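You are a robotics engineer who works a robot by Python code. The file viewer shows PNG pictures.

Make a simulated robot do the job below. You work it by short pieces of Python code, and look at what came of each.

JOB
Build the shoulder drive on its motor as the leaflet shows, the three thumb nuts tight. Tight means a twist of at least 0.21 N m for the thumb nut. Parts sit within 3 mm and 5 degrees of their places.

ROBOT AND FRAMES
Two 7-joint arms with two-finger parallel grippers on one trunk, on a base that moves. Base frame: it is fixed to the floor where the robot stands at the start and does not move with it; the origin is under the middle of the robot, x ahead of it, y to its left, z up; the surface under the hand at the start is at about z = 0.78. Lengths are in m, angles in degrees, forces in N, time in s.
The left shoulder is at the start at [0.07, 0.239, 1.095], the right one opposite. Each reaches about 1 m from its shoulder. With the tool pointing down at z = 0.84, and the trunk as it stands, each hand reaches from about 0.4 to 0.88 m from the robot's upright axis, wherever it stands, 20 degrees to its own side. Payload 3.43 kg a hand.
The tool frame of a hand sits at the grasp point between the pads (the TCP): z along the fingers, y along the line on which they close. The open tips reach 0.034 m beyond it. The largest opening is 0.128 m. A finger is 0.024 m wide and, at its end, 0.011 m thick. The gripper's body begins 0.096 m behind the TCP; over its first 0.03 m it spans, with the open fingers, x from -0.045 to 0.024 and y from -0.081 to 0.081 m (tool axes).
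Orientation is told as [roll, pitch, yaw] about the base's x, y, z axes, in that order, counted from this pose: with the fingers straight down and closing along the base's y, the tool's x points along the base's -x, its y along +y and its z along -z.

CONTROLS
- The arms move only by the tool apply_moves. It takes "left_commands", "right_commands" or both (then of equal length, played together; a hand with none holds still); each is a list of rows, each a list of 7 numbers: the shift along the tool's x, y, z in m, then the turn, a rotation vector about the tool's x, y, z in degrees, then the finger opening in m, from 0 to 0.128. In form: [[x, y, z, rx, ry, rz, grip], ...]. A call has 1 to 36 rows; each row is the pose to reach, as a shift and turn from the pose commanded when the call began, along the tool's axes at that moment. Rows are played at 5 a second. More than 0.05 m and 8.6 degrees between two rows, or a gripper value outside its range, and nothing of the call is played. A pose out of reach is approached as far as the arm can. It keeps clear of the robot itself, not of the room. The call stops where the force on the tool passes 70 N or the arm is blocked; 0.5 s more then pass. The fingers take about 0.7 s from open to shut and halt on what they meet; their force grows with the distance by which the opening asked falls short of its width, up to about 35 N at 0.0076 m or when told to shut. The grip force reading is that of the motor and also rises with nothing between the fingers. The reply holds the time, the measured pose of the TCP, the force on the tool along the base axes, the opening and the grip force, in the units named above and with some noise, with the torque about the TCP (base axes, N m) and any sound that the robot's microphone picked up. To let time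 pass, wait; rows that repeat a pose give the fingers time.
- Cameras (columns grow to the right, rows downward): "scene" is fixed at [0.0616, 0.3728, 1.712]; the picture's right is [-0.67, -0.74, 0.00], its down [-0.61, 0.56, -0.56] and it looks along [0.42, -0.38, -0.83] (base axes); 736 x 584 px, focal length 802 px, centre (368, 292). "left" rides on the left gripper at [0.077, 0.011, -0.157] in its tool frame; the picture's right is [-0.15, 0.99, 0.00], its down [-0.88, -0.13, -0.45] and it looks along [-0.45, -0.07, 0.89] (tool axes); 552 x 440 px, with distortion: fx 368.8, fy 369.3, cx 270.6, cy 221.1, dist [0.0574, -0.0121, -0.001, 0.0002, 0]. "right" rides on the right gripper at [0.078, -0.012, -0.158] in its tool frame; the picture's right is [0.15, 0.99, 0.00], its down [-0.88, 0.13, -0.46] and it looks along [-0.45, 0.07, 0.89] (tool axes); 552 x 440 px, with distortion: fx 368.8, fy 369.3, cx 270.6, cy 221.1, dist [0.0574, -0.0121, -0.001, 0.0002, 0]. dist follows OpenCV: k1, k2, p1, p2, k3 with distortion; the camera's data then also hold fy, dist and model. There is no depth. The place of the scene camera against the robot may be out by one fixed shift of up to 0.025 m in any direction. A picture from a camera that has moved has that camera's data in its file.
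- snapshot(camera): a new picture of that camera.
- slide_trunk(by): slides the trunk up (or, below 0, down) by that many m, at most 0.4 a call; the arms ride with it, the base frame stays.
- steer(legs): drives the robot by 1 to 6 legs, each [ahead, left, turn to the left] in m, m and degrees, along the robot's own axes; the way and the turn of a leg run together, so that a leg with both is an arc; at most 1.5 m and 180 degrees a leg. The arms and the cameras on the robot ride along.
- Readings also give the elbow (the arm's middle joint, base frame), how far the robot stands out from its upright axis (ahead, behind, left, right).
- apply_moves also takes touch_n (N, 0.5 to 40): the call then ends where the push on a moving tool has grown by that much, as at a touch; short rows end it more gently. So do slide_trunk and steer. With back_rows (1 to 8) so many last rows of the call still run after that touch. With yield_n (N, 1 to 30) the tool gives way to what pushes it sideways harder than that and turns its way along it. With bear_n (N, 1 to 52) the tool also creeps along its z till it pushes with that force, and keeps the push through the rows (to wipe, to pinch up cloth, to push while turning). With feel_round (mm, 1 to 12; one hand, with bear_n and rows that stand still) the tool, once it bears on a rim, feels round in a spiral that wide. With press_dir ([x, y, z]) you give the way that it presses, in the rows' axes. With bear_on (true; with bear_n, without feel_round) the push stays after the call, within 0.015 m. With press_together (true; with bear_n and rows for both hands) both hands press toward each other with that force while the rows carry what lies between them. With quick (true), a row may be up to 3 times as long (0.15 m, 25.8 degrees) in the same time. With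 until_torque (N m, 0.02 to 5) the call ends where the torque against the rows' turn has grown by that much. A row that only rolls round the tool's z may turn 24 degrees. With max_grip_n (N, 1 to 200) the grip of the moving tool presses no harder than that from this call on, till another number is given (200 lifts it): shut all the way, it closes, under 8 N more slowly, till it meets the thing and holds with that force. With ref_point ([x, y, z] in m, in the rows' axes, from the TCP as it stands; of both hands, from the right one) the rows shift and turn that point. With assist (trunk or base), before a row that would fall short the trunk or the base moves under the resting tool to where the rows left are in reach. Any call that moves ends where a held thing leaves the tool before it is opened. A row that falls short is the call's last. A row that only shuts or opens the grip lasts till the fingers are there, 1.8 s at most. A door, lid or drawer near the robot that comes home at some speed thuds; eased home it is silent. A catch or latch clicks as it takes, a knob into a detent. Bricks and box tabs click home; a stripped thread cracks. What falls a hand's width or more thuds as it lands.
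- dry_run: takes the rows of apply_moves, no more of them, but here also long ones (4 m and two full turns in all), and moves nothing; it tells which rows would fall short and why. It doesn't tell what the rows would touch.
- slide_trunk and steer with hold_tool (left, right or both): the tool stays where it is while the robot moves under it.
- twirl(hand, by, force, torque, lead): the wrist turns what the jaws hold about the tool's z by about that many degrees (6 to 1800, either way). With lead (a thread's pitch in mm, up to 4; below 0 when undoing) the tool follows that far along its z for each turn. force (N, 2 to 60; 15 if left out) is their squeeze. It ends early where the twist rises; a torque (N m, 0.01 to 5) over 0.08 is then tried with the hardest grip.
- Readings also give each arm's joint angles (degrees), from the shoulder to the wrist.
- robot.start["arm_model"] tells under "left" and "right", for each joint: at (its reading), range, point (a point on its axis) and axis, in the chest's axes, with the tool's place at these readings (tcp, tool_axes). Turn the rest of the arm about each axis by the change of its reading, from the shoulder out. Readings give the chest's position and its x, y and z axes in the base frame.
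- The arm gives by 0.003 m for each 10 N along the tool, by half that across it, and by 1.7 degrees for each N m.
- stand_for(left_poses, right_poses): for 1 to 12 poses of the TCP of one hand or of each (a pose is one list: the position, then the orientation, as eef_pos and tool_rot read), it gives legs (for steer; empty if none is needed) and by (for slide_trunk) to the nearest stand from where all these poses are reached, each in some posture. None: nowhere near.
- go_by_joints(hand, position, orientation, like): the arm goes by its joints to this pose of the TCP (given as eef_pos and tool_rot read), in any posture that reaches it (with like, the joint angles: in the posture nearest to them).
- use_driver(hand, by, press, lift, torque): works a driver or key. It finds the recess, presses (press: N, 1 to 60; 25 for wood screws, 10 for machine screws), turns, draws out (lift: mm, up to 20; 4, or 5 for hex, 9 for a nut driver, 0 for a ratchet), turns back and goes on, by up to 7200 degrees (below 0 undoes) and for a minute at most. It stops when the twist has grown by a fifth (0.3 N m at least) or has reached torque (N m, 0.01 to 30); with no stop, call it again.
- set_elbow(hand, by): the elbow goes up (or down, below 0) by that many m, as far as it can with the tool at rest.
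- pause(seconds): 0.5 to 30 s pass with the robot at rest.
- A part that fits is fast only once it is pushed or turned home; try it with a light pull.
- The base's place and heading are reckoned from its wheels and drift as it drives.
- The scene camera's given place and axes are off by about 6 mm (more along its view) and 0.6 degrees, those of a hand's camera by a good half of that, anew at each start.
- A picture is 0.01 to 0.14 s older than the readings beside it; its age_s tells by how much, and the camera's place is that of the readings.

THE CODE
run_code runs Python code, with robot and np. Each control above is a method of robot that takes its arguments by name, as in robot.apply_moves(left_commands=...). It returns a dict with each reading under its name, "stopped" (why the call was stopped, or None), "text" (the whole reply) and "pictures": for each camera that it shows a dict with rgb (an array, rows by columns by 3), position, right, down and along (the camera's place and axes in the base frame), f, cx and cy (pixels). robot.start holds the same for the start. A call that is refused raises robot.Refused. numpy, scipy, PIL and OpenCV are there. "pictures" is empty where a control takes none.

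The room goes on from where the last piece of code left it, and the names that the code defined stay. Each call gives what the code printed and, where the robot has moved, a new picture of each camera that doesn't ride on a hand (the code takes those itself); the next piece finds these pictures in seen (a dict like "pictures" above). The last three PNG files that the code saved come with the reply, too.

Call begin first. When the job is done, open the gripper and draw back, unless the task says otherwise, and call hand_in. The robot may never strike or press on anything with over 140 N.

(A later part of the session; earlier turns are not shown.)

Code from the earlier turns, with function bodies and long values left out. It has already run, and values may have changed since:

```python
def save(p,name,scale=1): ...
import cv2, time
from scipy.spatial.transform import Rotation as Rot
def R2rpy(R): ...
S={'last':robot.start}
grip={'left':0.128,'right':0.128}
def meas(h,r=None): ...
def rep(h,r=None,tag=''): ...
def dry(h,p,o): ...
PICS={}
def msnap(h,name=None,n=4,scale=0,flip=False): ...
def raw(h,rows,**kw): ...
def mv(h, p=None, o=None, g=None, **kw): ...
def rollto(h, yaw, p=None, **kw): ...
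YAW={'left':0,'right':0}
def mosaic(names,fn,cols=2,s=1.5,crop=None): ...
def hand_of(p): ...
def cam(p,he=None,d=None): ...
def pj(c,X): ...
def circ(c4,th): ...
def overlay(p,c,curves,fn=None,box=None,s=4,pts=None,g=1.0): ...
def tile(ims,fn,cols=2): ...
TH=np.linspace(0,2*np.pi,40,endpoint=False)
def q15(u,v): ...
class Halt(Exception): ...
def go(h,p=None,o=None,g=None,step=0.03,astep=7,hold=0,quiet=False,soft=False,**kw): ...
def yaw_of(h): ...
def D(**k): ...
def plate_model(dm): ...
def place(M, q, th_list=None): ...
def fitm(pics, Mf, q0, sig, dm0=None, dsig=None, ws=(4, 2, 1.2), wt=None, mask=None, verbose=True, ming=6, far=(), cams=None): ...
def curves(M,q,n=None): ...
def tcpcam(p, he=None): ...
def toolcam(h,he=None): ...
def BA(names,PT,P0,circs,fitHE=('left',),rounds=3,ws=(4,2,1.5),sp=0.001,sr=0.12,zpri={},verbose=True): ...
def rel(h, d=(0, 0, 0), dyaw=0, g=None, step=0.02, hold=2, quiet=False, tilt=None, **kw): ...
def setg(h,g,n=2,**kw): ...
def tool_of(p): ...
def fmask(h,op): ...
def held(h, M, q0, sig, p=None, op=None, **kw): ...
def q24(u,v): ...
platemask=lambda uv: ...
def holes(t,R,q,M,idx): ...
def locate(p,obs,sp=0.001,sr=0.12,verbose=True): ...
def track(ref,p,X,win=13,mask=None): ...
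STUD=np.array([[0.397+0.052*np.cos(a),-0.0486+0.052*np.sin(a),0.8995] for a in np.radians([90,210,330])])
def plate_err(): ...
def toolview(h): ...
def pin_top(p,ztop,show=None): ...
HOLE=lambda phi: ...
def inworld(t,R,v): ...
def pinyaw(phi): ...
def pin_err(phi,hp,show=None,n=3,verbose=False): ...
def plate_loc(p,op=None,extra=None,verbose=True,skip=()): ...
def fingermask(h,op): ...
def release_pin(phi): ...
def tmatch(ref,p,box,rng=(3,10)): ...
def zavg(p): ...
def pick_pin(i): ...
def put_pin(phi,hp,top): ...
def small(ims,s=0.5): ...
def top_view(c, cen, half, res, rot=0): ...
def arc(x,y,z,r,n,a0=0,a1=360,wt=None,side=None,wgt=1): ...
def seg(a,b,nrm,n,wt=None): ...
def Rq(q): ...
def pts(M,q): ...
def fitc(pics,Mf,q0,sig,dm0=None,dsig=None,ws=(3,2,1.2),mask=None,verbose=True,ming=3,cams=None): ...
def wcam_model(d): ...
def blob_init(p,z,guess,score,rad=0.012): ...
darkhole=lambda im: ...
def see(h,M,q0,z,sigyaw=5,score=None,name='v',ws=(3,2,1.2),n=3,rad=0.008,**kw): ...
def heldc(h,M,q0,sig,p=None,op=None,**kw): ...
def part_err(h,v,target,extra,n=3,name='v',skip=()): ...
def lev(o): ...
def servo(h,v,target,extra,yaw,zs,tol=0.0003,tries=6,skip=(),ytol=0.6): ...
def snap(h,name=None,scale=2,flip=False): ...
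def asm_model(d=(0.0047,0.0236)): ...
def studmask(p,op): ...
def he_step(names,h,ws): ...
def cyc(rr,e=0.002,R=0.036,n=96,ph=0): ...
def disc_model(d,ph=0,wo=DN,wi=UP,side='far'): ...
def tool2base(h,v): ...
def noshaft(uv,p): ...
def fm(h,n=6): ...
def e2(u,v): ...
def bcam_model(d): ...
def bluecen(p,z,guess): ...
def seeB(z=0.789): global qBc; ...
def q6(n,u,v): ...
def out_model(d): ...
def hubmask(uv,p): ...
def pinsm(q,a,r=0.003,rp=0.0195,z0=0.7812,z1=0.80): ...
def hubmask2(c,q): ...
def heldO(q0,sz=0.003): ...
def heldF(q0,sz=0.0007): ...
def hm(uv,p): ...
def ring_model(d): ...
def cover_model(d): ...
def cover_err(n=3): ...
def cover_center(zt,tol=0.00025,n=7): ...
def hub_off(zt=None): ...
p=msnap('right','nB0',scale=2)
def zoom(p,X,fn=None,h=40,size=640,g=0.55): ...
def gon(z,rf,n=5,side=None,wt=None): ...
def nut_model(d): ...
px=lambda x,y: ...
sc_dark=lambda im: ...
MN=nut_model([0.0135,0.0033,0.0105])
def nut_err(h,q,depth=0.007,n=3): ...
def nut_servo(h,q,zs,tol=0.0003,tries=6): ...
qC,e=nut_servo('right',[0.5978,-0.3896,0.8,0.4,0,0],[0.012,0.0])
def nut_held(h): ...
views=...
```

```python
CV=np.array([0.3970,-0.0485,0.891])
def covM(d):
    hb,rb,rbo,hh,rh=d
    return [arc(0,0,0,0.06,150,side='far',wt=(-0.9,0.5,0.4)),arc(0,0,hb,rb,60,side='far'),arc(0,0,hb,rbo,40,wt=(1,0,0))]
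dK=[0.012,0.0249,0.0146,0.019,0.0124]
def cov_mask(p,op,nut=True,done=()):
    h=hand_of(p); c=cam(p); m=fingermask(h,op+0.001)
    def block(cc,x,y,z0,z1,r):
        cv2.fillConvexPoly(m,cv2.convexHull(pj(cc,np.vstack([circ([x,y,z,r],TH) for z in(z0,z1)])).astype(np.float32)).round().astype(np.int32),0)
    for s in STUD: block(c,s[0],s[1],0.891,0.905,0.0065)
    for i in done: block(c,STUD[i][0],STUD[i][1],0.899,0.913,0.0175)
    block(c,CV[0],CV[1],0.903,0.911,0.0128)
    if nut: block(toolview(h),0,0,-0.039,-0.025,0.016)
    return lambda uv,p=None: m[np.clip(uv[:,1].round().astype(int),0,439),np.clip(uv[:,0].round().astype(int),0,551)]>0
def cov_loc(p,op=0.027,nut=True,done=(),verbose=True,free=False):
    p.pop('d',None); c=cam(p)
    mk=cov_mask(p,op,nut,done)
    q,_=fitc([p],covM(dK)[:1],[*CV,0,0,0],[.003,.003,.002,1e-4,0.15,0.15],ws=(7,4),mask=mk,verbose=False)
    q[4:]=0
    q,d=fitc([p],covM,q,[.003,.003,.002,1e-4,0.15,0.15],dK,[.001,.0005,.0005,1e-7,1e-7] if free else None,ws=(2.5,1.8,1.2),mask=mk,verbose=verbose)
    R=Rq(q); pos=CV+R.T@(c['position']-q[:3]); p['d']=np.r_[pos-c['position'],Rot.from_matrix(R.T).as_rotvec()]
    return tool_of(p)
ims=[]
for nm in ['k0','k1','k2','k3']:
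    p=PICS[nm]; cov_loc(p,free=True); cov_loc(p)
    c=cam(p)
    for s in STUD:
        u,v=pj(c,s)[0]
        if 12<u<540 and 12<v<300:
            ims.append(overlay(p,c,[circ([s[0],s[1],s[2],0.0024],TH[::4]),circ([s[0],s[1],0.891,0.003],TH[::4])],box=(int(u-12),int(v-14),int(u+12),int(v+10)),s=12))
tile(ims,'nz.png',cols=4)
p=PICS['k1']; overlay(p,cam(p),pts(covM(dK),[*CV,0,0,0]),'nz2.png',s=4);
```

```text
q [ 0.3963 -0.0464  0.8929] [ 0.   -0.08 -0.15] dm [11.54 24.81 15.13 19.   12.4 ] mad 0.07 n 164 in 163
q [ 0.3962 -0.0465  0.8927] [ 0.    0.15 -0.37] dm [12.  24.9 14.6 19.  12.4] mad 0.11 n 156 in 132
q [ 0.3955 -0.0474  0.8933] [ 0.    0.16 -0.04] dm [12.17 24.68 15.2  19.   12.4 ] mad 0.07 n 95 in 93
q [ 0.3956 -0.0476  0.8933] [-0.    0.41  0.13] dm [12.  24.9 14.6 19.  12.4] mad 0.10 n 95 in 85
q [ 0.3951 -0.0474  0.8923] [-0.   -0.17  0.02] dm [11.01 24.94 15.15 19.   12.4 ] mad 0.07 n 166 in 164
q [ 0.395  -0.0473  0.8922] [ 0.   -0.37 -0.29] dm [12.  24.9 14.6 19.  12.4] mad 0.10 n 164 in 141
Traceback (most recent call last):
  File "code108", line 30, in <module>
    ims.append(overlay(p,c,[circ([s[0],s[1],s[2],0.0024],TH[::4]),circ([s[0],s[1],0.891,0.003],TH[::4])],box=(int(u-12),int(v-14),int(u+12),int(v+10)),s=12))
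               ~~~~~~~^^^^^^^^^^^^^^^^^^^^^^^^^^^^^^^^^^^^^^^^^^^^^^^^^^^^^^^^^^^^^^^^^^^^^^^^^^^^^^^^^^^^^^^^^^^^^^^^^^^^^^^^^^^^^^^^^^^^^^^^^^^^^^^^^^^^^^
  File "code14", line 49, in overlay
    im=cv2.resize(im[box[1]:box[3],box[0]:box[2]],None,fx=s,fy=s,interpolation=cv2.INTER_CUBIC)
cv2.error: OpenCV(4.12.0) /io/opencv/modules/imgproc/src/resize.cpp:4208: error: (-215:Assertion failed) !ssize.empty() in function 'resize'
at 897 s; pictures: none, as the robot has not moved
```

```python
dK=[0.0117,0.0248,0.01515,0.019,0.0124]
ims=[]
for nm in ['k0','k1','k2','k3']:
    p=PICS[nm]; cov_loc(p)
    c=cam(p)
    for s in STUD:
        u,v=pj(c,s)[0]
        if 14<u<538 and 16<v<300:
            ims.append(overlay(p,c,[circ([s[0],s[1],s[2],0.0024],TH[::4]),circ([s[0],s[1],0.891,0.003],TH[::4])],box=(int(u-12),int(v-14),int(u+12),int(v+10)),s=12))
tile(ims,'nz.png',cols=4)
p=PICS['k1']; overlay(p,cam(p),pts(covM(dK),[*CV,0,0,0]),'nz2.png',s=4);
```

```text
q [ 0.3963 -0.0465  0.8928] [ 0.   -0.03 -0.16] dm [11.7  24.8  15.15 19.   12.4 ] mad 0.08 n 165 in 164
q [ 0.3955 -0.0474  0.8933] [ 0.    0.06 -0.09] dm [11.7  24.8  15.15 19.   12.4 ] mad 0.08 n 97 in 93
q [ 0.3951 -0.0474  0.8923] [ 0.   -0.25 -0.04] dm [11.7  24.8  15.15 19.   12.4 ] mad 0.06 n 165 in 163
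q [ 0.3957 -0.0472  0.8927] [ 0.   -0.14 -0.06] dm [11.7  24.8  15.15 19.   12.4 ] mad 0.09 n 159 in 155
at 897 s; pictures: nz.png, nz2.png
```

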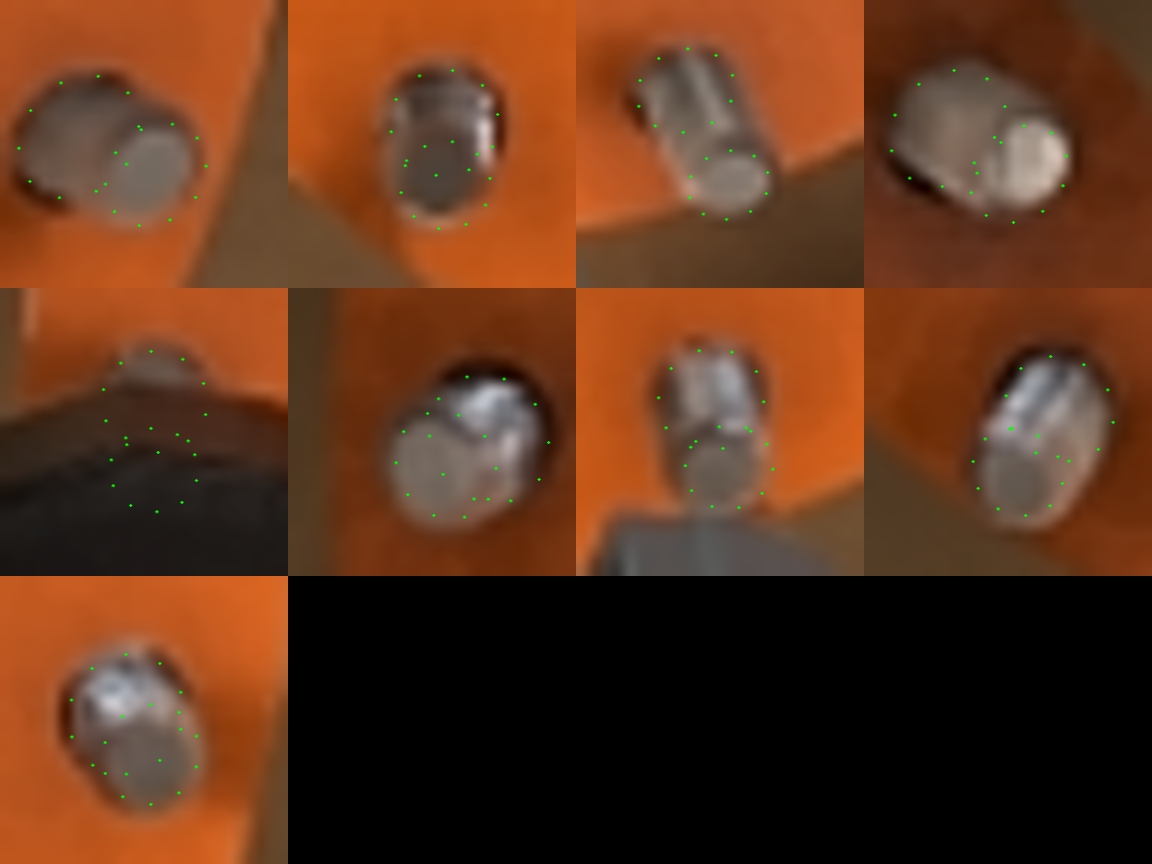

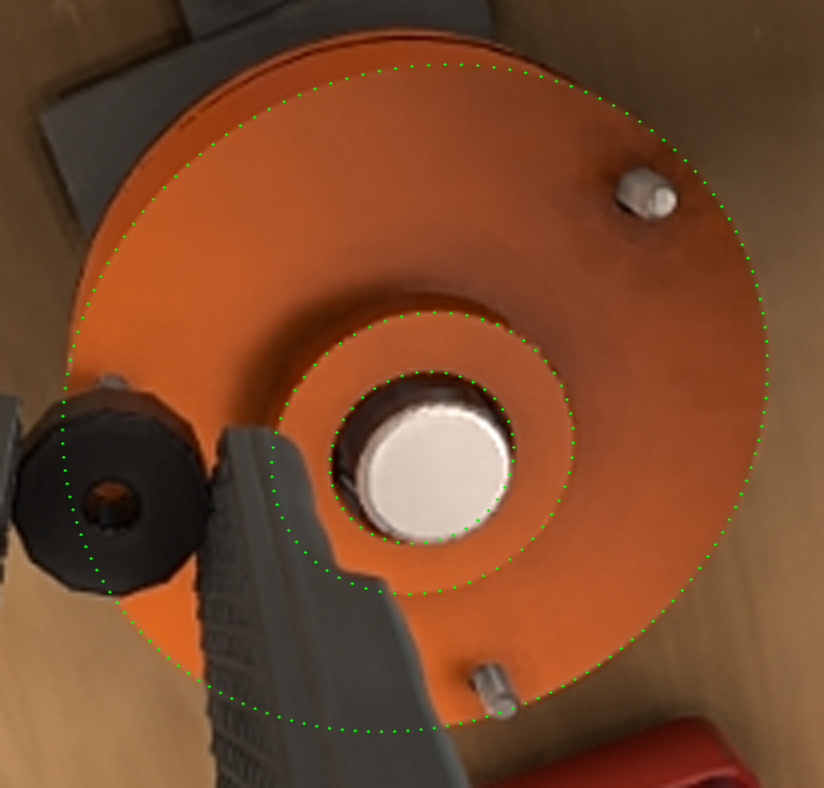

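```python
DONE=[]
def stud_err(h,i,v,n=3,op=None,nut=True):
    p=msnap(h,'v',n=n); t,R=cov_loc(p,op=S['last'][h+'_opening'] if op is None else op,nut=nut,done=DONE,verbose=False)
    e=inworld(t,R,v)-STUD[i]; o=R2rpy(R)
    print('  err',np.round(e*1000,2),np.round(o,2),'n',len(fitc.b),'mad %.2f'%np.median(abs(fitc.b)),'F',S['last'][h+'_wrist_force']); return e,o
def stud_servo(h,i,v,zs,tol=0.0003,tries=6,**kw):
    for zt in zs:
        e,o=stud_err(h,i,v,n=2,**kw); tl=lev(o)
        rel(h,[-e[0],-e[1],zt-e[2]],tilt=tl if np.hypot(*tl)>0.3 else None,step=0.008,quiet=True)
    for k in range(tries):
        e,o=stud_err(h,i,v,**kw)
        if np.hypot(e[0],e[1])<tol and abs(e[2]-zs[-1])<0.001 or k==tries-1: break
        rel(h,[-e[0]*0.7,-e[1]*0.7,np.clip(zs[-1]-e[2],-0.002,0.002)],quiet=True)
    return e
rollto('right',60,[0.441,-0.074,0.978])
qh=nut_held('right'); vN=np.array([qh[0],qh[1],qh[2]-0.020])
e=stud_servo('right',2,vN,[0.010,0.003])
rep('right'); print(S['last']['right_joints'] if 'right_joints' in S['last'] else [k for k in S['last'].keys()])
p=PICS['v']; overlay(p,cam(p),pts(covM(dK),[*CV,0,0,0]),'nz2.png',s=4);
```

```text
r t 902.5 pos [0.44, -0.0738, 0.9782] rot [0.0, 0.0, 60.2] F [-0.7, 0.4, 0.2] M [-0.01, -0.01, -0.02] op 0.0265 gf 23.3 | stop: None
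q [-0.0004  0.0003 -0.0273] [-0.93  0.05  0.44] dm [] mad 0.07 n 57 in 54
  err [-0.29  1.34 26.26] [ 0.2   0.09 60.17] n 94 mad 0.11 F [-0.7, 0.4, 0.2]
  err [ 0.37 -0.88 10.91] [ 0.    0.13 60.13] n 91 mad 0.10 F [-1.5, 0.0, -0.9]
  err [ 0.07 -0.31  2.86] [ 0.1   0.12 60.15] n 97 mad 0.10 F [0.6, -0.1, 0.0]
  err [-0.41  0.54  2.2 ] [ 0.14  0.21 60.13] n 96 mad 0.08 F [-0.5, -1.0, 0.4]
  err [0.24 0.77 3.74] [ 0.07  0.13 60.17] n 103 mad 0.11 F [-0.2, 0.4, -0.5]
  err [-0.07  0.08  2.91] [ 0.13  0.13 60.17] n 94 mad 0.09 F [-0.1, -0.2, -0.2]
 r t 906.5 pos [0.4408, -0.0743, 0.9529] rot [0.0, 0.0, 60.2] F [-0.1, -0.2, -0.2] M [0.01, -0.04, 0.03] op 0.0265 gf 23.4 | stop: None
['stopped', 'text', 'clock', 'left_eef_pos', 'left_tool_rot', 'left_wrist_force', 'left_mean force', 'left_moment', 'left_opening', 'left_grip_force', 'left_joint angles', 'left_elbow', 'right_eef_pos', 'right_tool_rot', 'right_wrist_force', 'right_mean force', 'right_moment', 'right_opening', 'right_grip_force', 'right_joint angles', 'right_elbow', "right joints allow a turn about the tool's z of", 'trunk travel left (down, up)', 'robot x, y, heading', 'stands out', 'chest position', 'chest axes', 'pictures']
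at 907 s; pictures: scene, nz.png, nz2.png
```

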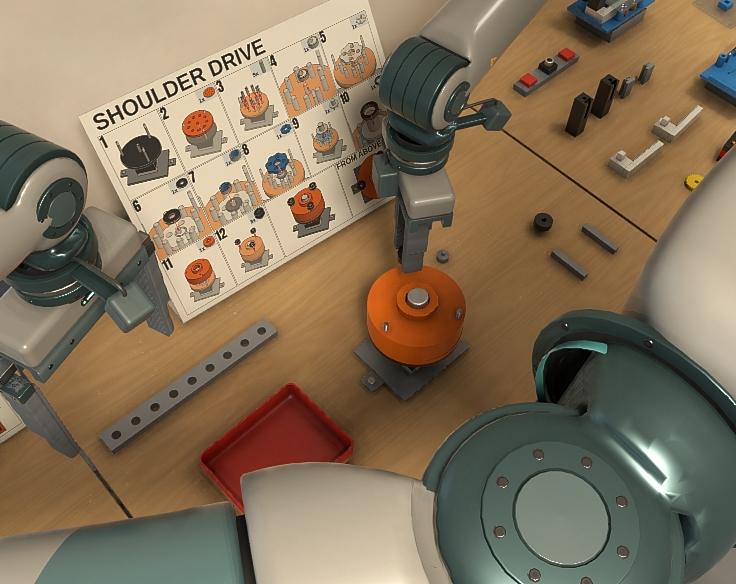

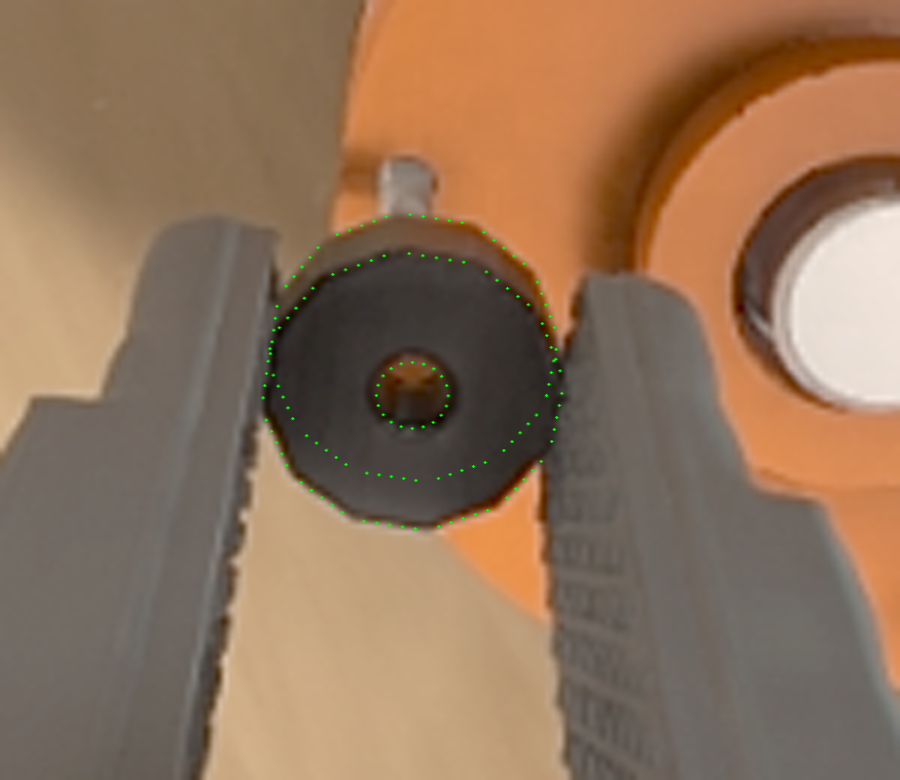

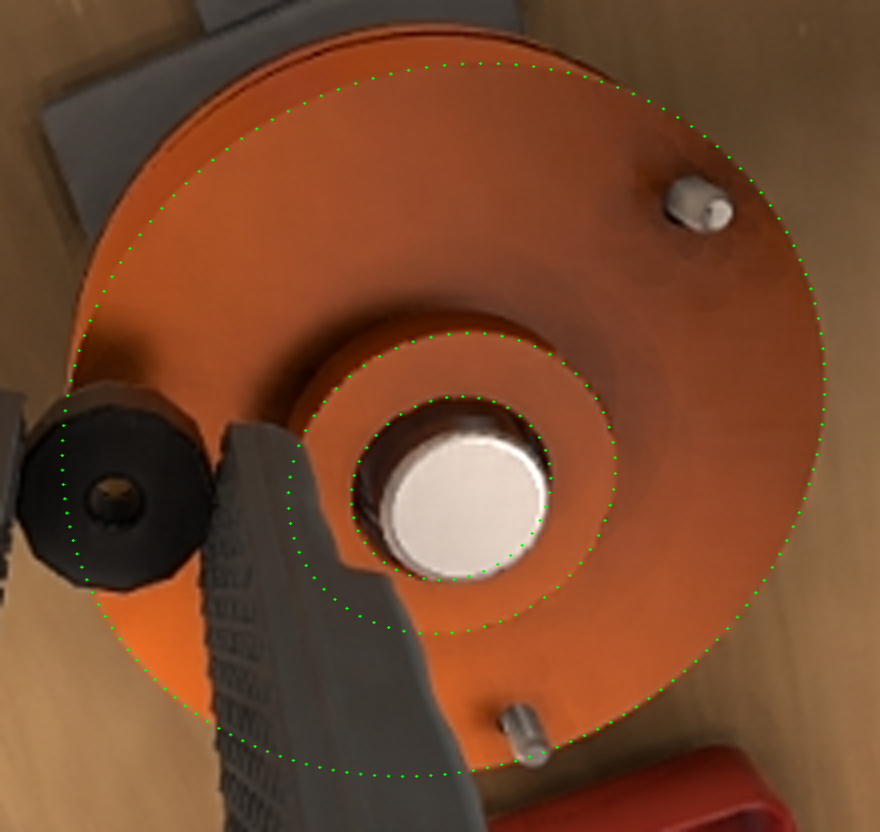

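```python
print(S['last']['text'])
r=rel('right',(0,0,-0.011),step=0.0007,touch_n=3,hold=0)
print(r['text'])
e,o=stud_err('right',2,vN)
fm('right',2);
```

```text
clock: 906.5
left_eef_pos: [0.4481, 0.299, 1.0795]
left_tool_rot: [-0.1, 0.1, 20.1]
left_wrist_force: [0.1, -0.2, -0.9]
left_mean force: [0.02, 0.21, 0.01]
left_moment: [0.02, -0.01, -0.04]
left_opening: 0.1279
left_grip_force: 0.0
left_joint angles: [94.6, 61.8, -100.8, 132.1, -93.0, 83.4, -89.6]
left_elbow: [0.3013, 0.6017, 1.3567]
right_eef_pos: [0.4408, -0.0743, 0.9529]
right_tool_rot: [0.0, 0.0, 60.2]
right_wrist_force: [-0.1, -0.2, -0.2]
right_mean force: [0.35, -0.49, 0.08]
right_moment: [0.01, -0.04, 0.03]
right_opening: 0.0265
right_grip_force: 23.4
right_joint angles: [80.1, 26.7, -105.3, 123.0, -108.7, 78.6, -140.8]
right_elbow: [0.4589, -0.4004, 1.2702]
right joints allow a turn about the tool's z of: [330.0, -30.0]
trunk travel left (down, up): [-0.824, 0.116]
robot x, y, heading: [0.0009, 0.0019, 0.1]
stands out: [0.537, 0.299, 0.675, 0.476]
chest position: [0.006, 0.002, 1.3456]
chest axes: [[1.0, 0.0, -0.0037], [0.0, 1.0, -0.0009], [0.0037, 0.0009, 1.0]]
 r t 910.2 pos [0.4416, -0.0742, 0.9424] rot [0.0, 0.0, 60.2] F [0.2, -0.9, 0.1] M [-0.04, 0.03, -0.02] op 0.0265 gf 23.0 | stop: None
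clock: 910.2
left_eef_pos: [0.4481, 0.2991, 1.0795]
left_tool_rot: [-0.1, 0.1, 20.1]
left_wrist_force: [0.0, -0.4, -0.3]
left_moment: [-0.02, 0.0, 0.0]
left_opening: 0.1279
left_grip_force: 0.0
left_joint angles: [94.6, 61.8, -100.8, 132.1, -93.0, 83.4, -89.6]
left_elbow: [0.3013, 0.6017, 1.3567]
right_eef_pos: [0.4416, -0.0742, 0.9424]
right_tool_rot: [0.0, 0.0, 60.2]
right_wrist_force: [0.2, -0.9, 0.1]
right_moment: [-0.04, 0.03, -0.02]
right_opening: 0.0265
right_grip_force: 23.0
right_joint angles: [79.1, 26.6, -105.9, 122.2, -110.0, 78.1, -141.0]
right_elbow: [0.4571, -0.4034, 1.2611]
right joints allow a turn about the tool's z of: [330.0, -30.0]
trunk travel left (down, up): [-0.824, 0.116]
robot x, y, heading: [0.0009, 0.0019, 0.1]
stands out: [0.537, 0.299, 0.675, 0.475]
chest position: [0.006, 0.002, 1.3456]
chest axes: [[1.0, 0.0, -0.0037], [0.0, 1.0, -0.001], [0.0037, 0.001, 1.0]]
  err [-0.08  0.31 -8.  ] [ 0.06  0.19 60.15] n 94 mad 0.08 F [0.2, -0.9, 0.1]
F [ 0.   -0.06 -0.44] M [-0.015  0.015  0.005]
at 911 s; pictures: scene
```

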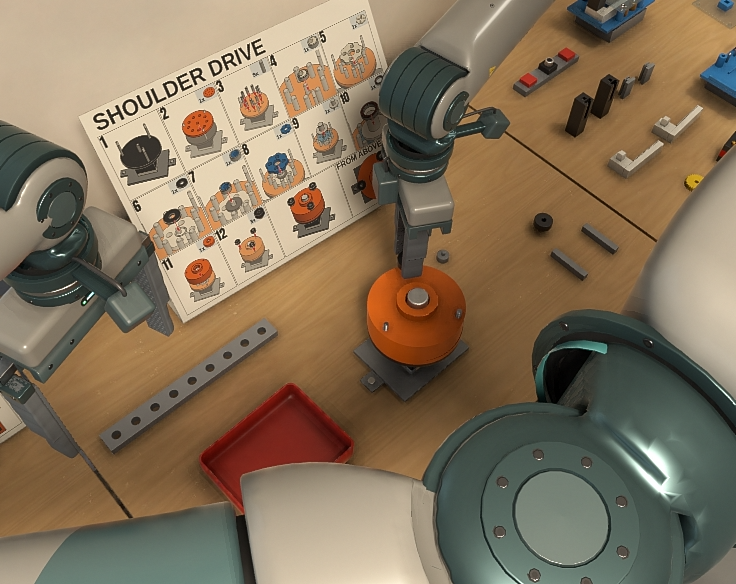

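```python
r=rel('right',(0,0,-0.006),step=0.0005,touch_n=3,hold=0)
e,o=stud_err('right',2,vN)
fm('right',2);
qh2=nut_held('right')
```

```text
r t 912.4 pos [0.4411, -0.0737, 0.9421] rot [0.0, 0.0, 60.3] F [-0.1, 0.5, 0.4] M [0.0, 0.03, 0.01] op 0.0265 gf 23.3 | stop: stopped in row 3 (right hand): the force on the tool changed by as much as was asked; the commanded pose now lies on the row's line, as far along as the tool got
  err [ 0.   -0.01 -9.39] [ 0.14  0.12 60.22] n 99 mad 0.10 F [-0.1, 0.5, 0.4]
F [-0.6   0.48  0.56] M [-0.005  0.01  -0.02 ]
q [ 0.0007  0.0003 -0.0296] [-0.71 -0.46  0.03] dm [] mad 0.20 n 51 in 45
at 913 s; pictures: scene, nz.png
```

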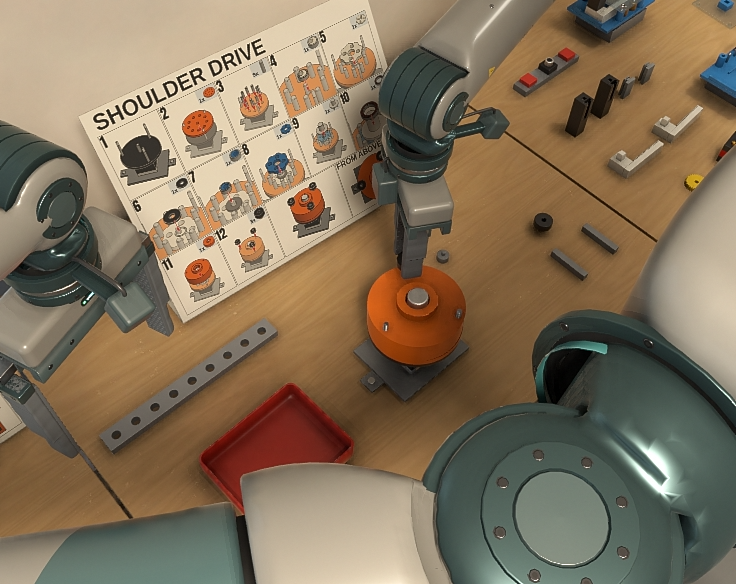

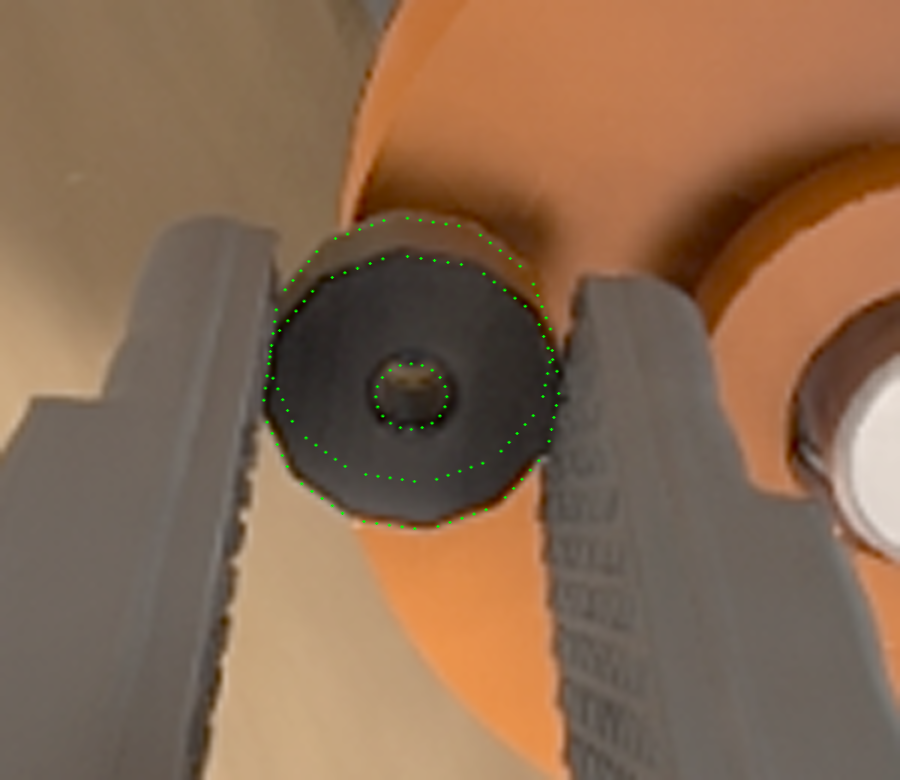

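```python
def short(r,h):
    L=[l for l in r['text'].split('\n') if not l.startswith(('left_','right_','clock','trunk','robot x','stands','chest'))]
    rep(h,r); print('   ',' | '.join(L))
def turn(h,ang,stp=7,ref=None,dz=0,**kw):
    n=int(np.ceil(abs(ang)/stp)); rows=[[0,0,dz*i/n,0,0,ang*i/n,grip[h]] for i in range(1,n+1)]
    if ref is not None: kw['ref_point']=[float(x) for x in ref]
    y0=YAW[h]; r=raw(h,rows,**kw); 
    y=R2rpy(meas(h)[1])[2]; d=(y0-y)%360 if ang>0 else -((y-y0)%360)
    if abs(d)>abs(ang)+10: d-=360*np.sign(ang)
    YAW[h]=y0-d; short(r,h); print('    turned %.1f, yaw now %.1f'%(d,YAW[h])); return r
r=turn('right',120,stp=6,ref=[0.0005,0.0003,0.04],bear_n=3,until_torque=0.1)
e,o=stud_err('right',2,vN); fm('right',2);
```

```text
r t 918.0 pos [0.4409, -0.0742, 0.9417] rot [0.1, -0.2, -60.0] F [2.5, 0.5, 2.5] M [0.04, -0.07, 0.01] op 0.0265 gf 23.2 | stop: None
    right joints allow a turn about the tool's z of: [210.0, -160.0]
    turned 120.3, yaw now -60.0
  err [ 0.09 -0.97 -9.49] [  0.15  -0.05 -60.13] n 152 mad 0.08 F [2.5, 0.5, 2.5]
F [2.47 0.05 2.24] M [ 0.085 -0.14  -0.005]
at 919 s; pictures: scene
```

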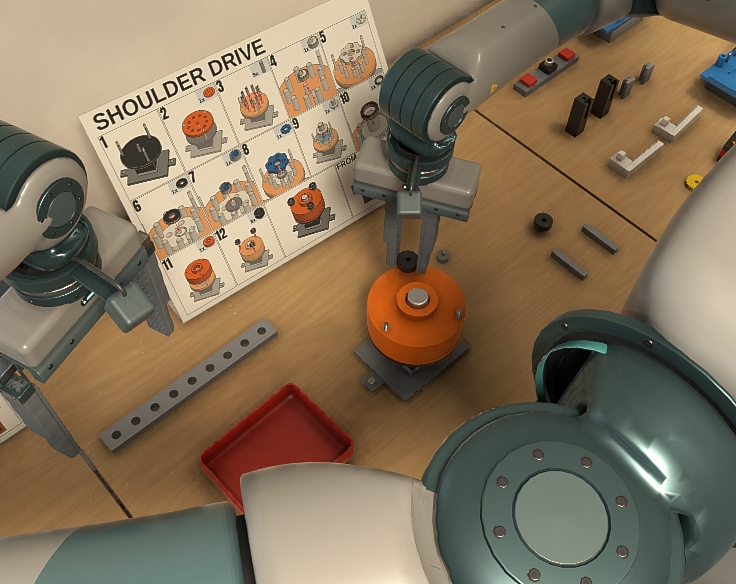

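```python
r=turn('right',140,stp=6,ref=[0.0005,0.0003,0.04],bear_n=3,until_torque=0.1)
e,o=stud_err('right',2,vN); fm('right',2);
p=PICS['v']; save(p,'nz.png',2)
```

```text
r t 924.3 pos [0.4413, -0.0742, 0.9403] rot [0.1, 0.4, 160.3] F [1.7, -2.5, 1.8] M [0.05, -0.09, 0.01] op 0.0265 gf 23.0 | stop: None
    right joints allow a turn about the tool's z of: [70.0, -300.0]
    turned 139.7, yaw now -199.7
  err [ -0.75  -0.47 -10.44] [  0.04   0.41 160.42] n 45 mad 0.08 F [1.7, -2.5, 1.8]
F [ 1.94 -2.34  2.69] M [ 0.02  -0.085  0.03 ]
at 925 s; pictures: scene, nz.png
```

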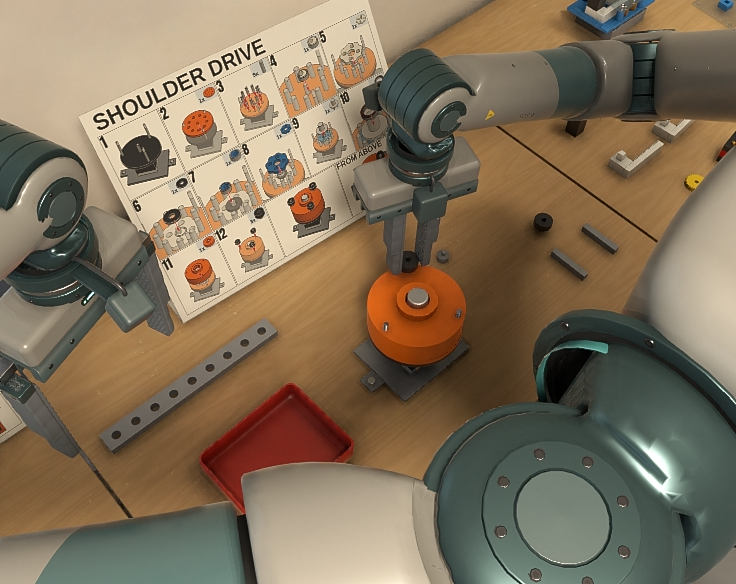

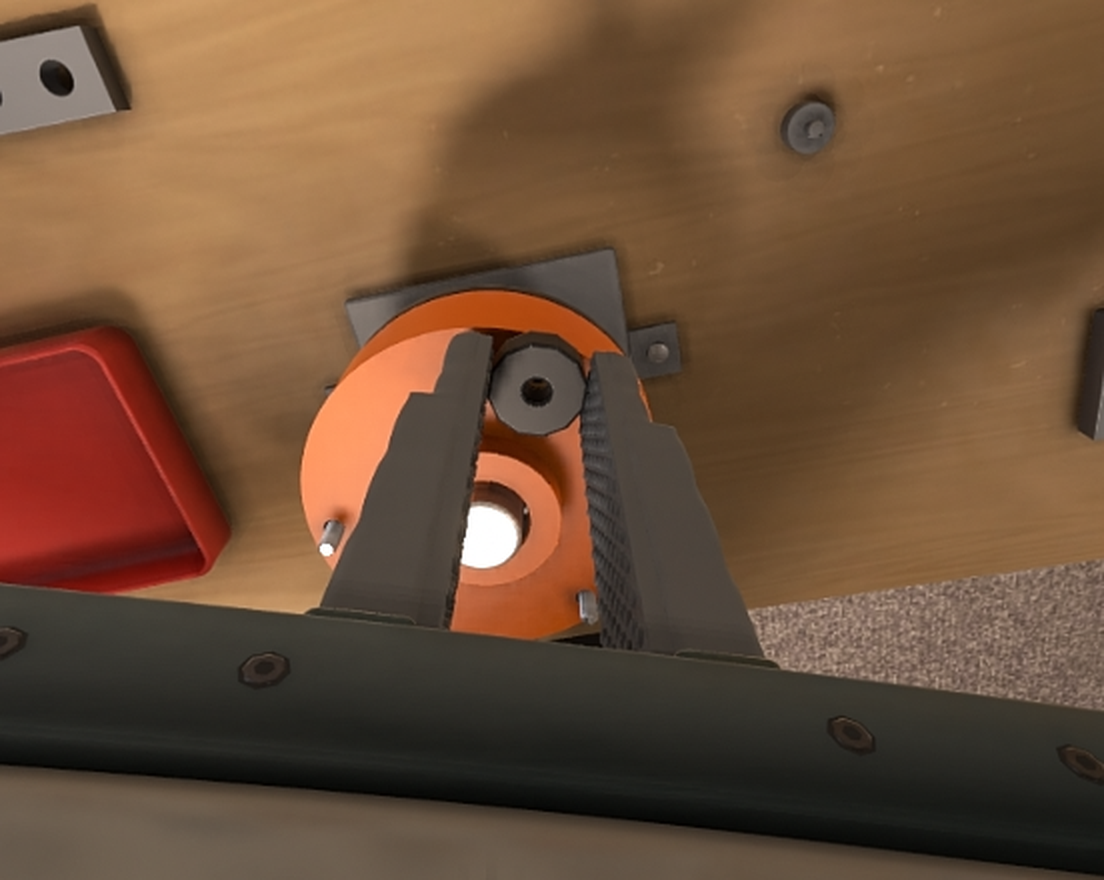

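```python
def nut_on(h,i,z0=0.912,free=True):
    # fit the nut that sits on stud i in the last located picture
    p=PICS['v']; best=None
    for ph in (0,10,20):
        q,_=fitc([p],MN,[STUD[i][0],STUD[i][1],z0,ph,0,0],[1e-4,1e-4,.003,15,1e-3,1e-3],ws=(3,2,1.2),mask=fmask(h,S['last'][h+'_opening']),verbose=False)
        sc=(abs(fitc.b)<0.3).sum()
        if best is None or sc>best[0]: best=(sc,q,len(fitc.b))
    q=best[1]; print('  nut top z %.4f phase %.1f (%d of %d)'%(q[2],q[3]%30,best[0],best[2])); return q
setg('right',0.037,n=3)
rel('right',(0,0,0.001),quiet=True)
r=turn('right',-240,stp=12); raw('right',[[0,0,0,0,0,0,grip['right']]]*2)
YAW['right']=yaw_of('right')
v0=np.array([0,0,-0.047])
e,o=stud_err('right',2,v0)
q=nut_on('right',2)
overlay(PICS['v'],cam(PICS['v']),pts(MN,q),'nz.png',box=(200,130,350,260),s=6,g=0.6);
```

```text
r t 926.7 pos [0.4416, -0.074, 0.9405] rot [0.1, 0.3, 160.1] F [0.6, 0.6, -0.1] M [0.01, 0.02, 0.01] op 0.0367 gf 0.1 | stop: None
 r t 932.0 pos [0.4401, -0.0733, 0.9413] rot [0.1, -0.1, 40.1] F [-0.2, -0.1, 0.3] M [-0.03, 0.05, 0.02] op 0.0367 gf 0.0 | stop: None
    right joints allow a turn about the tool's z of: [310.0, -60.0]
    turned -240.0, yaw now 40.1
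  err [-0.01  0.51 -9.52] [ 0.16  0.07 39.98] n 111 mad 0.11 F [0.1, 0.3, 0.7]
  nut top z 0.9122 phase 11.2 (49 of 63)
at 932 s; pictures: scene, nz.png
```

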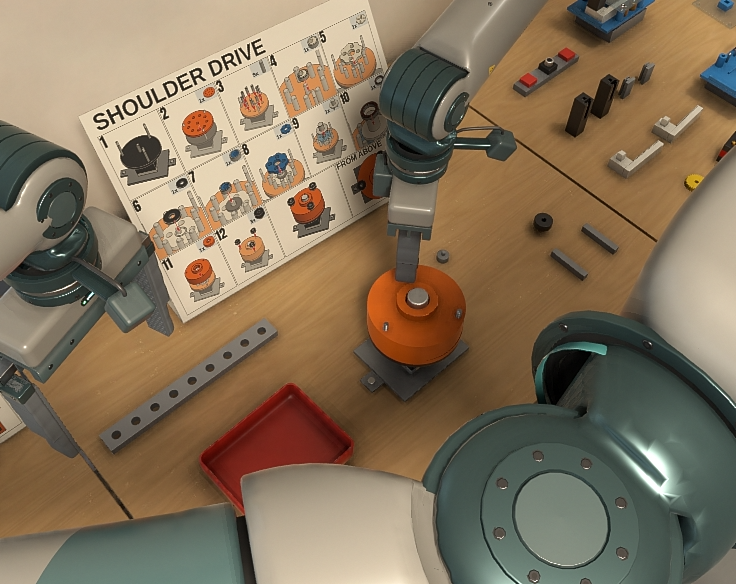

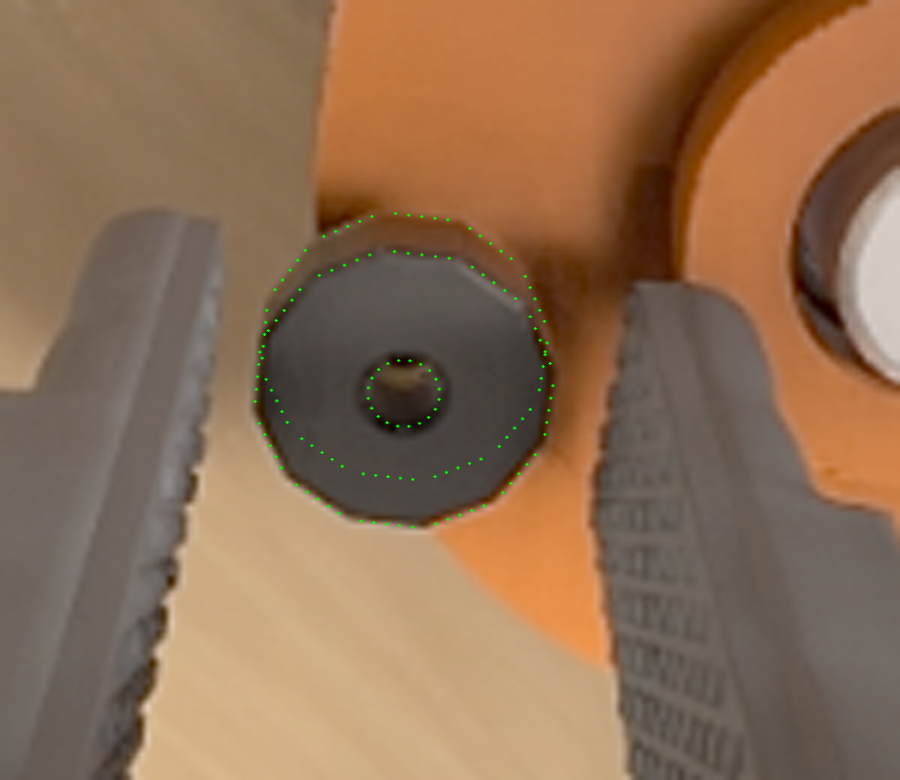

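```python
rel('right',(0,-0.0003,-0.0007),quiet=True)
setg('right',0.0,n=4,max_grip_n=25)
F0,M0=fm('right',3)
r=turn('right',120,stp=4,dz=0.00033,until_torque=0.08)
fm('right',3);
if not r['stopped']:
    r=turn('right',120,stp=4,dz=0.00033,until_torque=0.08); fm('right',3);
```

```text
r t 934.5 pos [0.4412, -0.0743, 0.9404] rot [0.1, 0.1, 40.0] F [1.5, -3.3, -0.3] M [0.03, -0.01, 0.02] op 0.0265 gf 23.6 | stop: None
F [ 0.93 -2.27  0.07] M [0.    0.023 0.03 ]
 r t 942.5 pos [0.4411, -0.074, 0.9401] rot [0.1, -0.1, -79.8] F [2.9, -0.5, 0.3] M [-0.01, 0.02, 0.02] op 0.0265 gf 23.5 | stop: None
    right joints allow a turn about the tool's z of: [190.0, -180.0]
    turned 119.8, yaw now -79.8
F [ 3.   -0.35  0.15] M [-0.003  0.     0.013]
 r t 950.7 pos [0.4404, -0.0737, 0.9407] rot [0.1, 0.2, 160.0] F [1.2, -2.9, 0.3] M [-0.06, -0.03, 0.03] op 0.0265 gf 24.0 | stop: None
    right joints allow a turn about the tool's z of: [70.0, -300.0]
    turned 120.2, yaw now -200.0
F [ 1.5  -2.43  0.06] M [-0.057 -0.01   0.017]
at 952 s; pictures: scene
```

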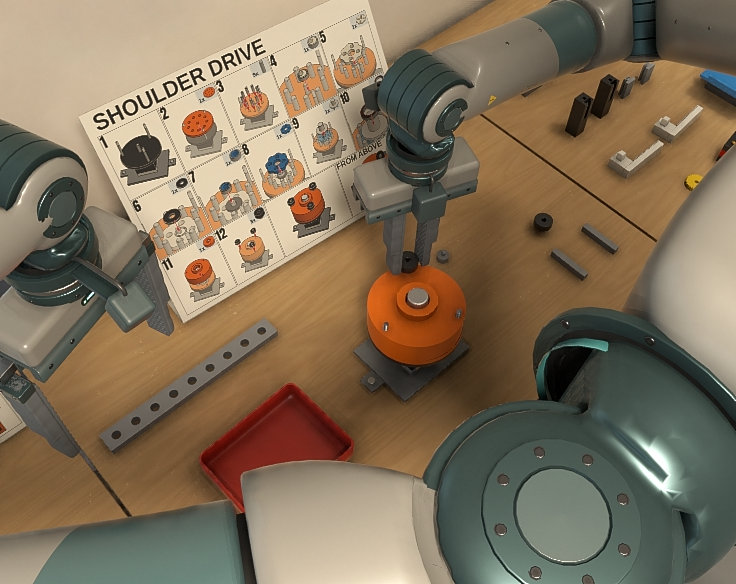

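```python
def rewind(h,i,ang=240,ztar=-0.0103,zg=0.912):
    setg(h,0.037,n=3)
    r=turn(h,-ang,stp=12); raw(h,[[0,0,0,0,0,0,grip[h]]]*2); YAW[h]=yaw_of(h)
    e,o=stud_err(h,i,v0); q=nut_on(h,i,zg)
    d=np.array([-e[0],-e[1],ztar-e[2]])
    if np.linalg.norm(d)>0.0004:
        rel(h,d*0.8,quiet=True); e,o=stud_err(h,i,v0); q=nut_on(h,i,zg)
    return q
q=rewind('right',2)
setg('right',0.0,n=4,max_grip_n=25)
F0,M0=fm('right',2)
r=turn('right',120,stp=4,dz=0.00033,until_torque=0.08)
fm('right',3);
if not r['stopped']:
    r=turn('right',120,stp=4,dz=0.00033,until_torque=0.08); fm('right',3);
```

```text
r t 953.2 pos [0.4402, -0.0729, 0.94] rot [0.2, 0.2, 160.0] F [-0.2, -0.9, -0.7] M [0.02, 0.0, -0.04] op 0.0366 gf 0.2 | stop: None
 r t 957.8 pos [0.4399, -0.0727, 0.9397] rot [0.0, -0.1, 40.2] F [0.2, 0.4, 0.0] M [0.0, 0.02, -0.01] op 0.0366 gf 0.1 | stop: None
    right joints allow a turn about the tool's z of: [310.0, -60.0]
    turned -240.2, yaw now 40.2
  err [ -0.38   1.17 -11.2 ] [ 0.22  0.12 40.13] n 109 mad 0.11 F [-0.5, -0.1, 0.5]
  nut top z 0.9117 phase 7.6 (47 of 63)
  err [-0.07 -0.23 -9.84] [ 0.18  0.14 40.1 ] n 107 mad 0.10 F [0.2, -0.6, 0.5]
  nut top z 0.9116 phase 10.1 (49 of 60)
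 r t 960.4 pos [0.4401, -0.0751, 0.9419] rot [0.1, -0.5, 40.2] F [0.7, 1.8, 2.0] M [-0.02, -0.03, 0.0] op 0.0269 gf 20.4 | stop: None
F [0.77 2.1  2.07] M [-0.02  -0.035 -0.02 ]
 r t 967.9 pos [0.44, -0.0739, 0.9413] rot [0.2, 0.1, -79.6] F [3.5, 2.2, 2.0] M [0.04, -0.04, 0.05] op 0.0269 gf 20.4 | stop: None
    right joints allow a turn about the tool's z of: [190.0, -180.0]
    turned 119.6, yaw now -79.6
F [1.97 2.28 2.33] M [ 0.04  -0.027  0.03 ]
 r t 975.8 pos [0.4411, -0.076, 0.9409] rot [-0.2, 0.5, 160.0] F [1.1, -0.5, 2.6] M [0.05, -0.08, 0.05] op 0.0269 gf 20.5 | stop: None
    right joints allow a turn about the tool's z of: [70.0, -300.0]
    turned 120.4, yaw now -200.0
F [2.72 0.4  1.98] M [ 0.057 -0.047  0.017]
at 977 s; pictures: scene
```

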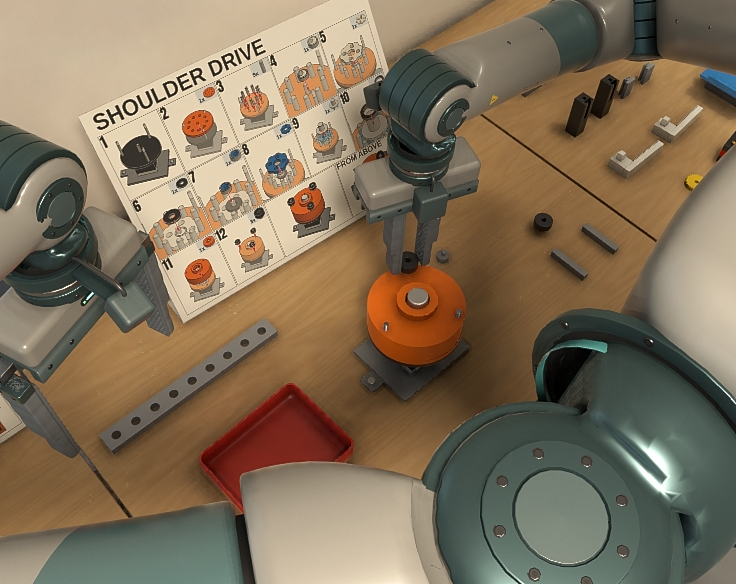

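```python
q=rewind('right',2)
setg('right',0.0,n=5,max_grip_n=25)
F0,M0=fm('right',2)
r=turn('right',120,stp=4,dz=0.00033,until_torque=0.08)
fm('right',3);
if not r['stopped']:
    r=turn('right',120,stp=4,dz=0.00033,until_torque=0.08); fm('right',3);
```

```text
r t 978.0 pos [0.4407, -0.0741, 0.9414] rot [-0.3, 0.0, 160.0] F [0.0, -0.8, 0.2] M [0.01, 0.01, 0.04] op 0.0368 gf 0.0 | stop: None
 r t 982.6 pos [0.4404, -0.0743, 0.9417] rot [0.0, -0.1, 40.2] F [-0.4, 0.1, 0.7] M [-0.01, -0.01, 0.02] op 0.0368 gf 0.2 | stop: None
    right joints allow a turn about the tool's z of: [310.0, -60.0]
    turned -240.2, yaw now 40.2
  err [ -0.46  -0.67 -10.55] [ 0.1   0.05 40.16] n 105 mad 0.09 F [0.2, 0.1, 0.0]
  nut top z 0.9110 phase 10.6 (48 of 63)
  err [ -0.1   -0.54 -10.2 ] [ 0.04  0.09 40.14] n 106 mad 0.08 F [-0.6, -0.5, -0.2]
  nut top z 0.9111 phase 10.6 (50 of 65)
 r t 985.4 pos [0.4399, -0.0738, 0.9408] rot [-0.2, 0.1, 40.2] F [-1.7, -1.0, 0.8] M [-0.12, -0.04, -0.03] op 0.0268 gf 23.0 | stop: None
F [-2.02 -0.02 -0.24] M [-0.165 -0.075 -0.02 ]
 r t 992.9 pos [0.44, -0.0736, 0.9404] rot [0.1, -0.1, -79.9] F [-1.5, -2.0, 1.6] M [0.02, -0.08, 0.05] op 0.0268 gf 22.8 | stop: None
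    right joints allow a turn about the tool's z of: [190.0, -180.0]
    turned 120.0, yaw now -79.9
F [-1.46 -0.5   2.27] M [ 0.02 -0.03  0.  ]
 r t 1000.8 pos [0.44, -0.0738, 0.9401] rot [-0.2, 0.5, 160.1] F [3.2, 0.7, 0.3] M [0.07, -0.07, 0.05] op 0.0268 gf 24.4 | stop: None
    right joints allow a turn about the tool's z of: [70.0, -300.0]
    turned 120.0, yaw now -199.9
F [ 2.67  0.19 -0.14] M [ 0.123 -0.127 -0.017]
at 1002 s; pictures: scene
```

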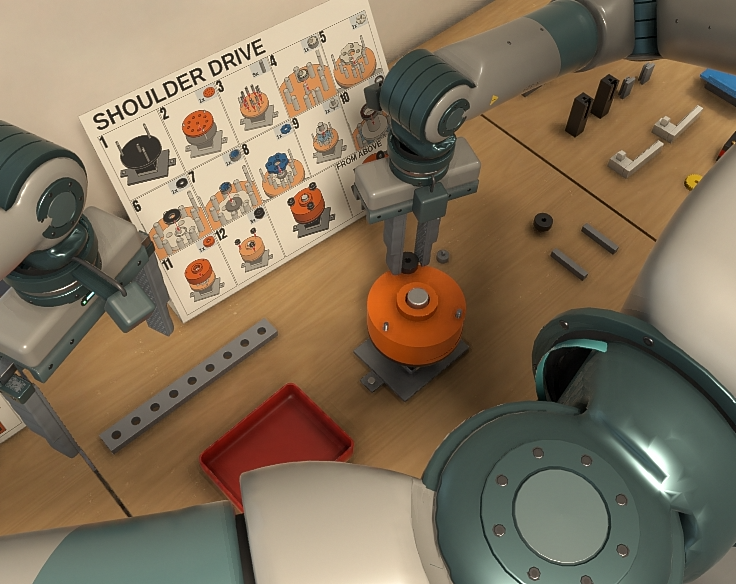

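```python
q=rewind('right',2,ztar=-0.0108,zg=0.9105)
setg('right',0.0,n=5,max_grip_n=25)
F0,M0=fm('right',2)
r=turn('right',120,stp=4,dz=0.0002,until_torque=0.08)
fm('right',3);
if not r['stopped']:
    r=turn('right',120,stp=4,dz=0.0002,until_torque=0.08); fm('right',3);
```

```text
r t 1003.2 pos [0.4405, -0.0743, 0.9412] rot [-0.2, 0.3, 160.3] F [-0.9, -0.2, 0.0] M [-0.01, -0.01, -0.01] op 0.0364 gf 0.1 | stop: None
 r t 1007.8 pos [0.4406, -0.0742, 0.941] rot [0.1, -0.2, 40.1] F [-0.6, 0.3, -0.2] M [0.02, 0.0, -0.04] op 0.0364 gf 0.0 | stop: None
    right joints allow a turn about the tool's z of: [310.0, -60.0]
    turned -240.0, yaw now 40.1
  err [ -0.32   0.05 -10.52] [ 0.15 -0.08 40.01] n 106 mad 0.09 F [-0.3, 0.4, 0.0]
  nut top z 0.9103 phase 11.6 (45 of 65)
  err [ -0.39   0.04 -10.54] [ 0.13 -0.1  39.92] n 110 mad 0.11 F [0.1, 0.2, 0.6]
  nut top z 0.9103 phase 11.3 (46 of 65)
 r t 1010.5 pos [0.4406, -0.0741, 0.9398] rot [0.1, 0.2, 39.9] F [-0.3, -0.9, -0.3] M [0.1, 0.05, -0.01] op 0.0265 gf 24.1 | stop: None
F [-1.43 -0.92 -0.26] M [-0.01   0.055  0.02 ]
 r t 1018.0 pos [0.4406, -0.0741, 0.9395] rot [0.0, 0.0, -79.8] F [-2.1, 0.0, -0.1] M [0.01, 0.0, 0.03] op 0.0265 gf 23.2 | stop: None
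    right joints allow a turn about the tool's z of: [190.0, -180.0]
    turned 119.8, yaw now -79.8
F [-1.72 -0.27 -0.22] M [-0.01  -0.017  0.007]
 r t 1026.0 pos [0.4404, -0.0746, 0.939] rot [-0.2, 0.1, 160.1] F [0.9, 1.2, 0.1] M [0.06, -0.06, 0.03] op 0.0265 gf 24.2 | stop: None
    right joints allow a turn about the tool's z of: [70.0, -300.0]
    turned 120.1, yaw now -199.9
F [ 1.03  2.54 -0.19] M [ 0.017 -0.007  0.033]
at 1027 s; pictures: scene
```

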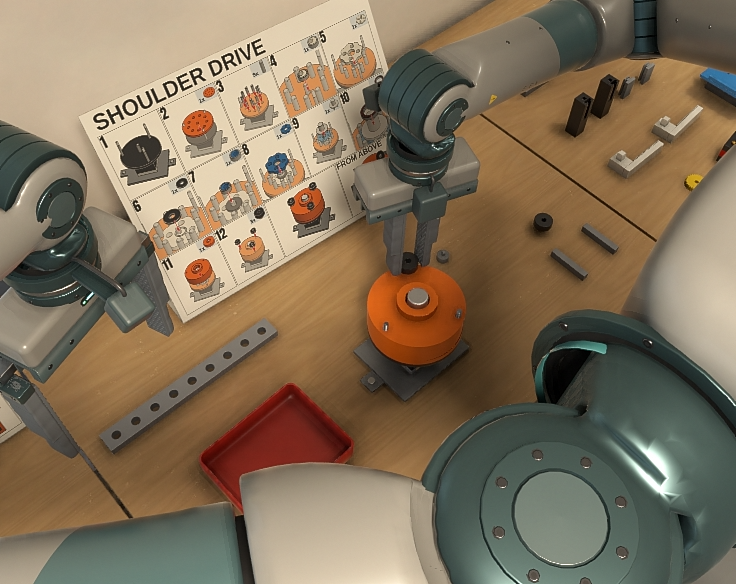

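```python
q=rewind('right',2,ztar=-0.0110,zg=0.9098)
# left camera from the side: fingers pointing toward -y, tilted
tgt=[0.442,0.075,0.965]
from scipy.spatial.transform import Rotation as Rot
o=(Rot.from_euler('z',-90,degrees=True)*Rot.from_euler('y',-50,degrees=True)).as_euler('xyz',degrees=True); print(o)
dry('left',tgt,list(o))
print(YAW, meas('left')[0])
```

```text
r t 1028.2 pos [0.4402, -0.0754, 0.9392] rot [-0.1, 0.0, 160.1] F [-0.4, -0.1, -0.4] M [0.04, 0.01, 0.04] op 0.0363 gf 0.0 | stop: None
 r t 1032.8 pos [0.4411, -0.0751, 0.9398] rot [0.1, 0.0, 40.3] F [-0.3, -0.1, 0.0] M [0.03, 0.0, 0.02] op 0.0363 gf 0.0 | stop: None
    right joints allow a turn about the tool's z of: [310.0, -60.0]
    turned -240.2, yaw now 40.3
  err [  0.4   -0.36 -11.63] [ 0.19  0.02 40.13] n 108 mad 0.08 F [-0.4, -0.3, -0.5]
  nut top z 0.9097 phase 10.5 (47 of 61)
  err [  0.72  -0.22 -11.52] [ 0.24  0.07 40.11] n 113 mad 0.12 F [0.0, 0.0, -0.4]
  nut top z 0.9099 phase 9.3 (48 of 63)
[ -0. -50. -90.]
every row is in reach
{'left': 20, 'right': np.float64(40.1)} [0.4481 0.2991 1.0794]
at 1034 s; pictures: scene
```

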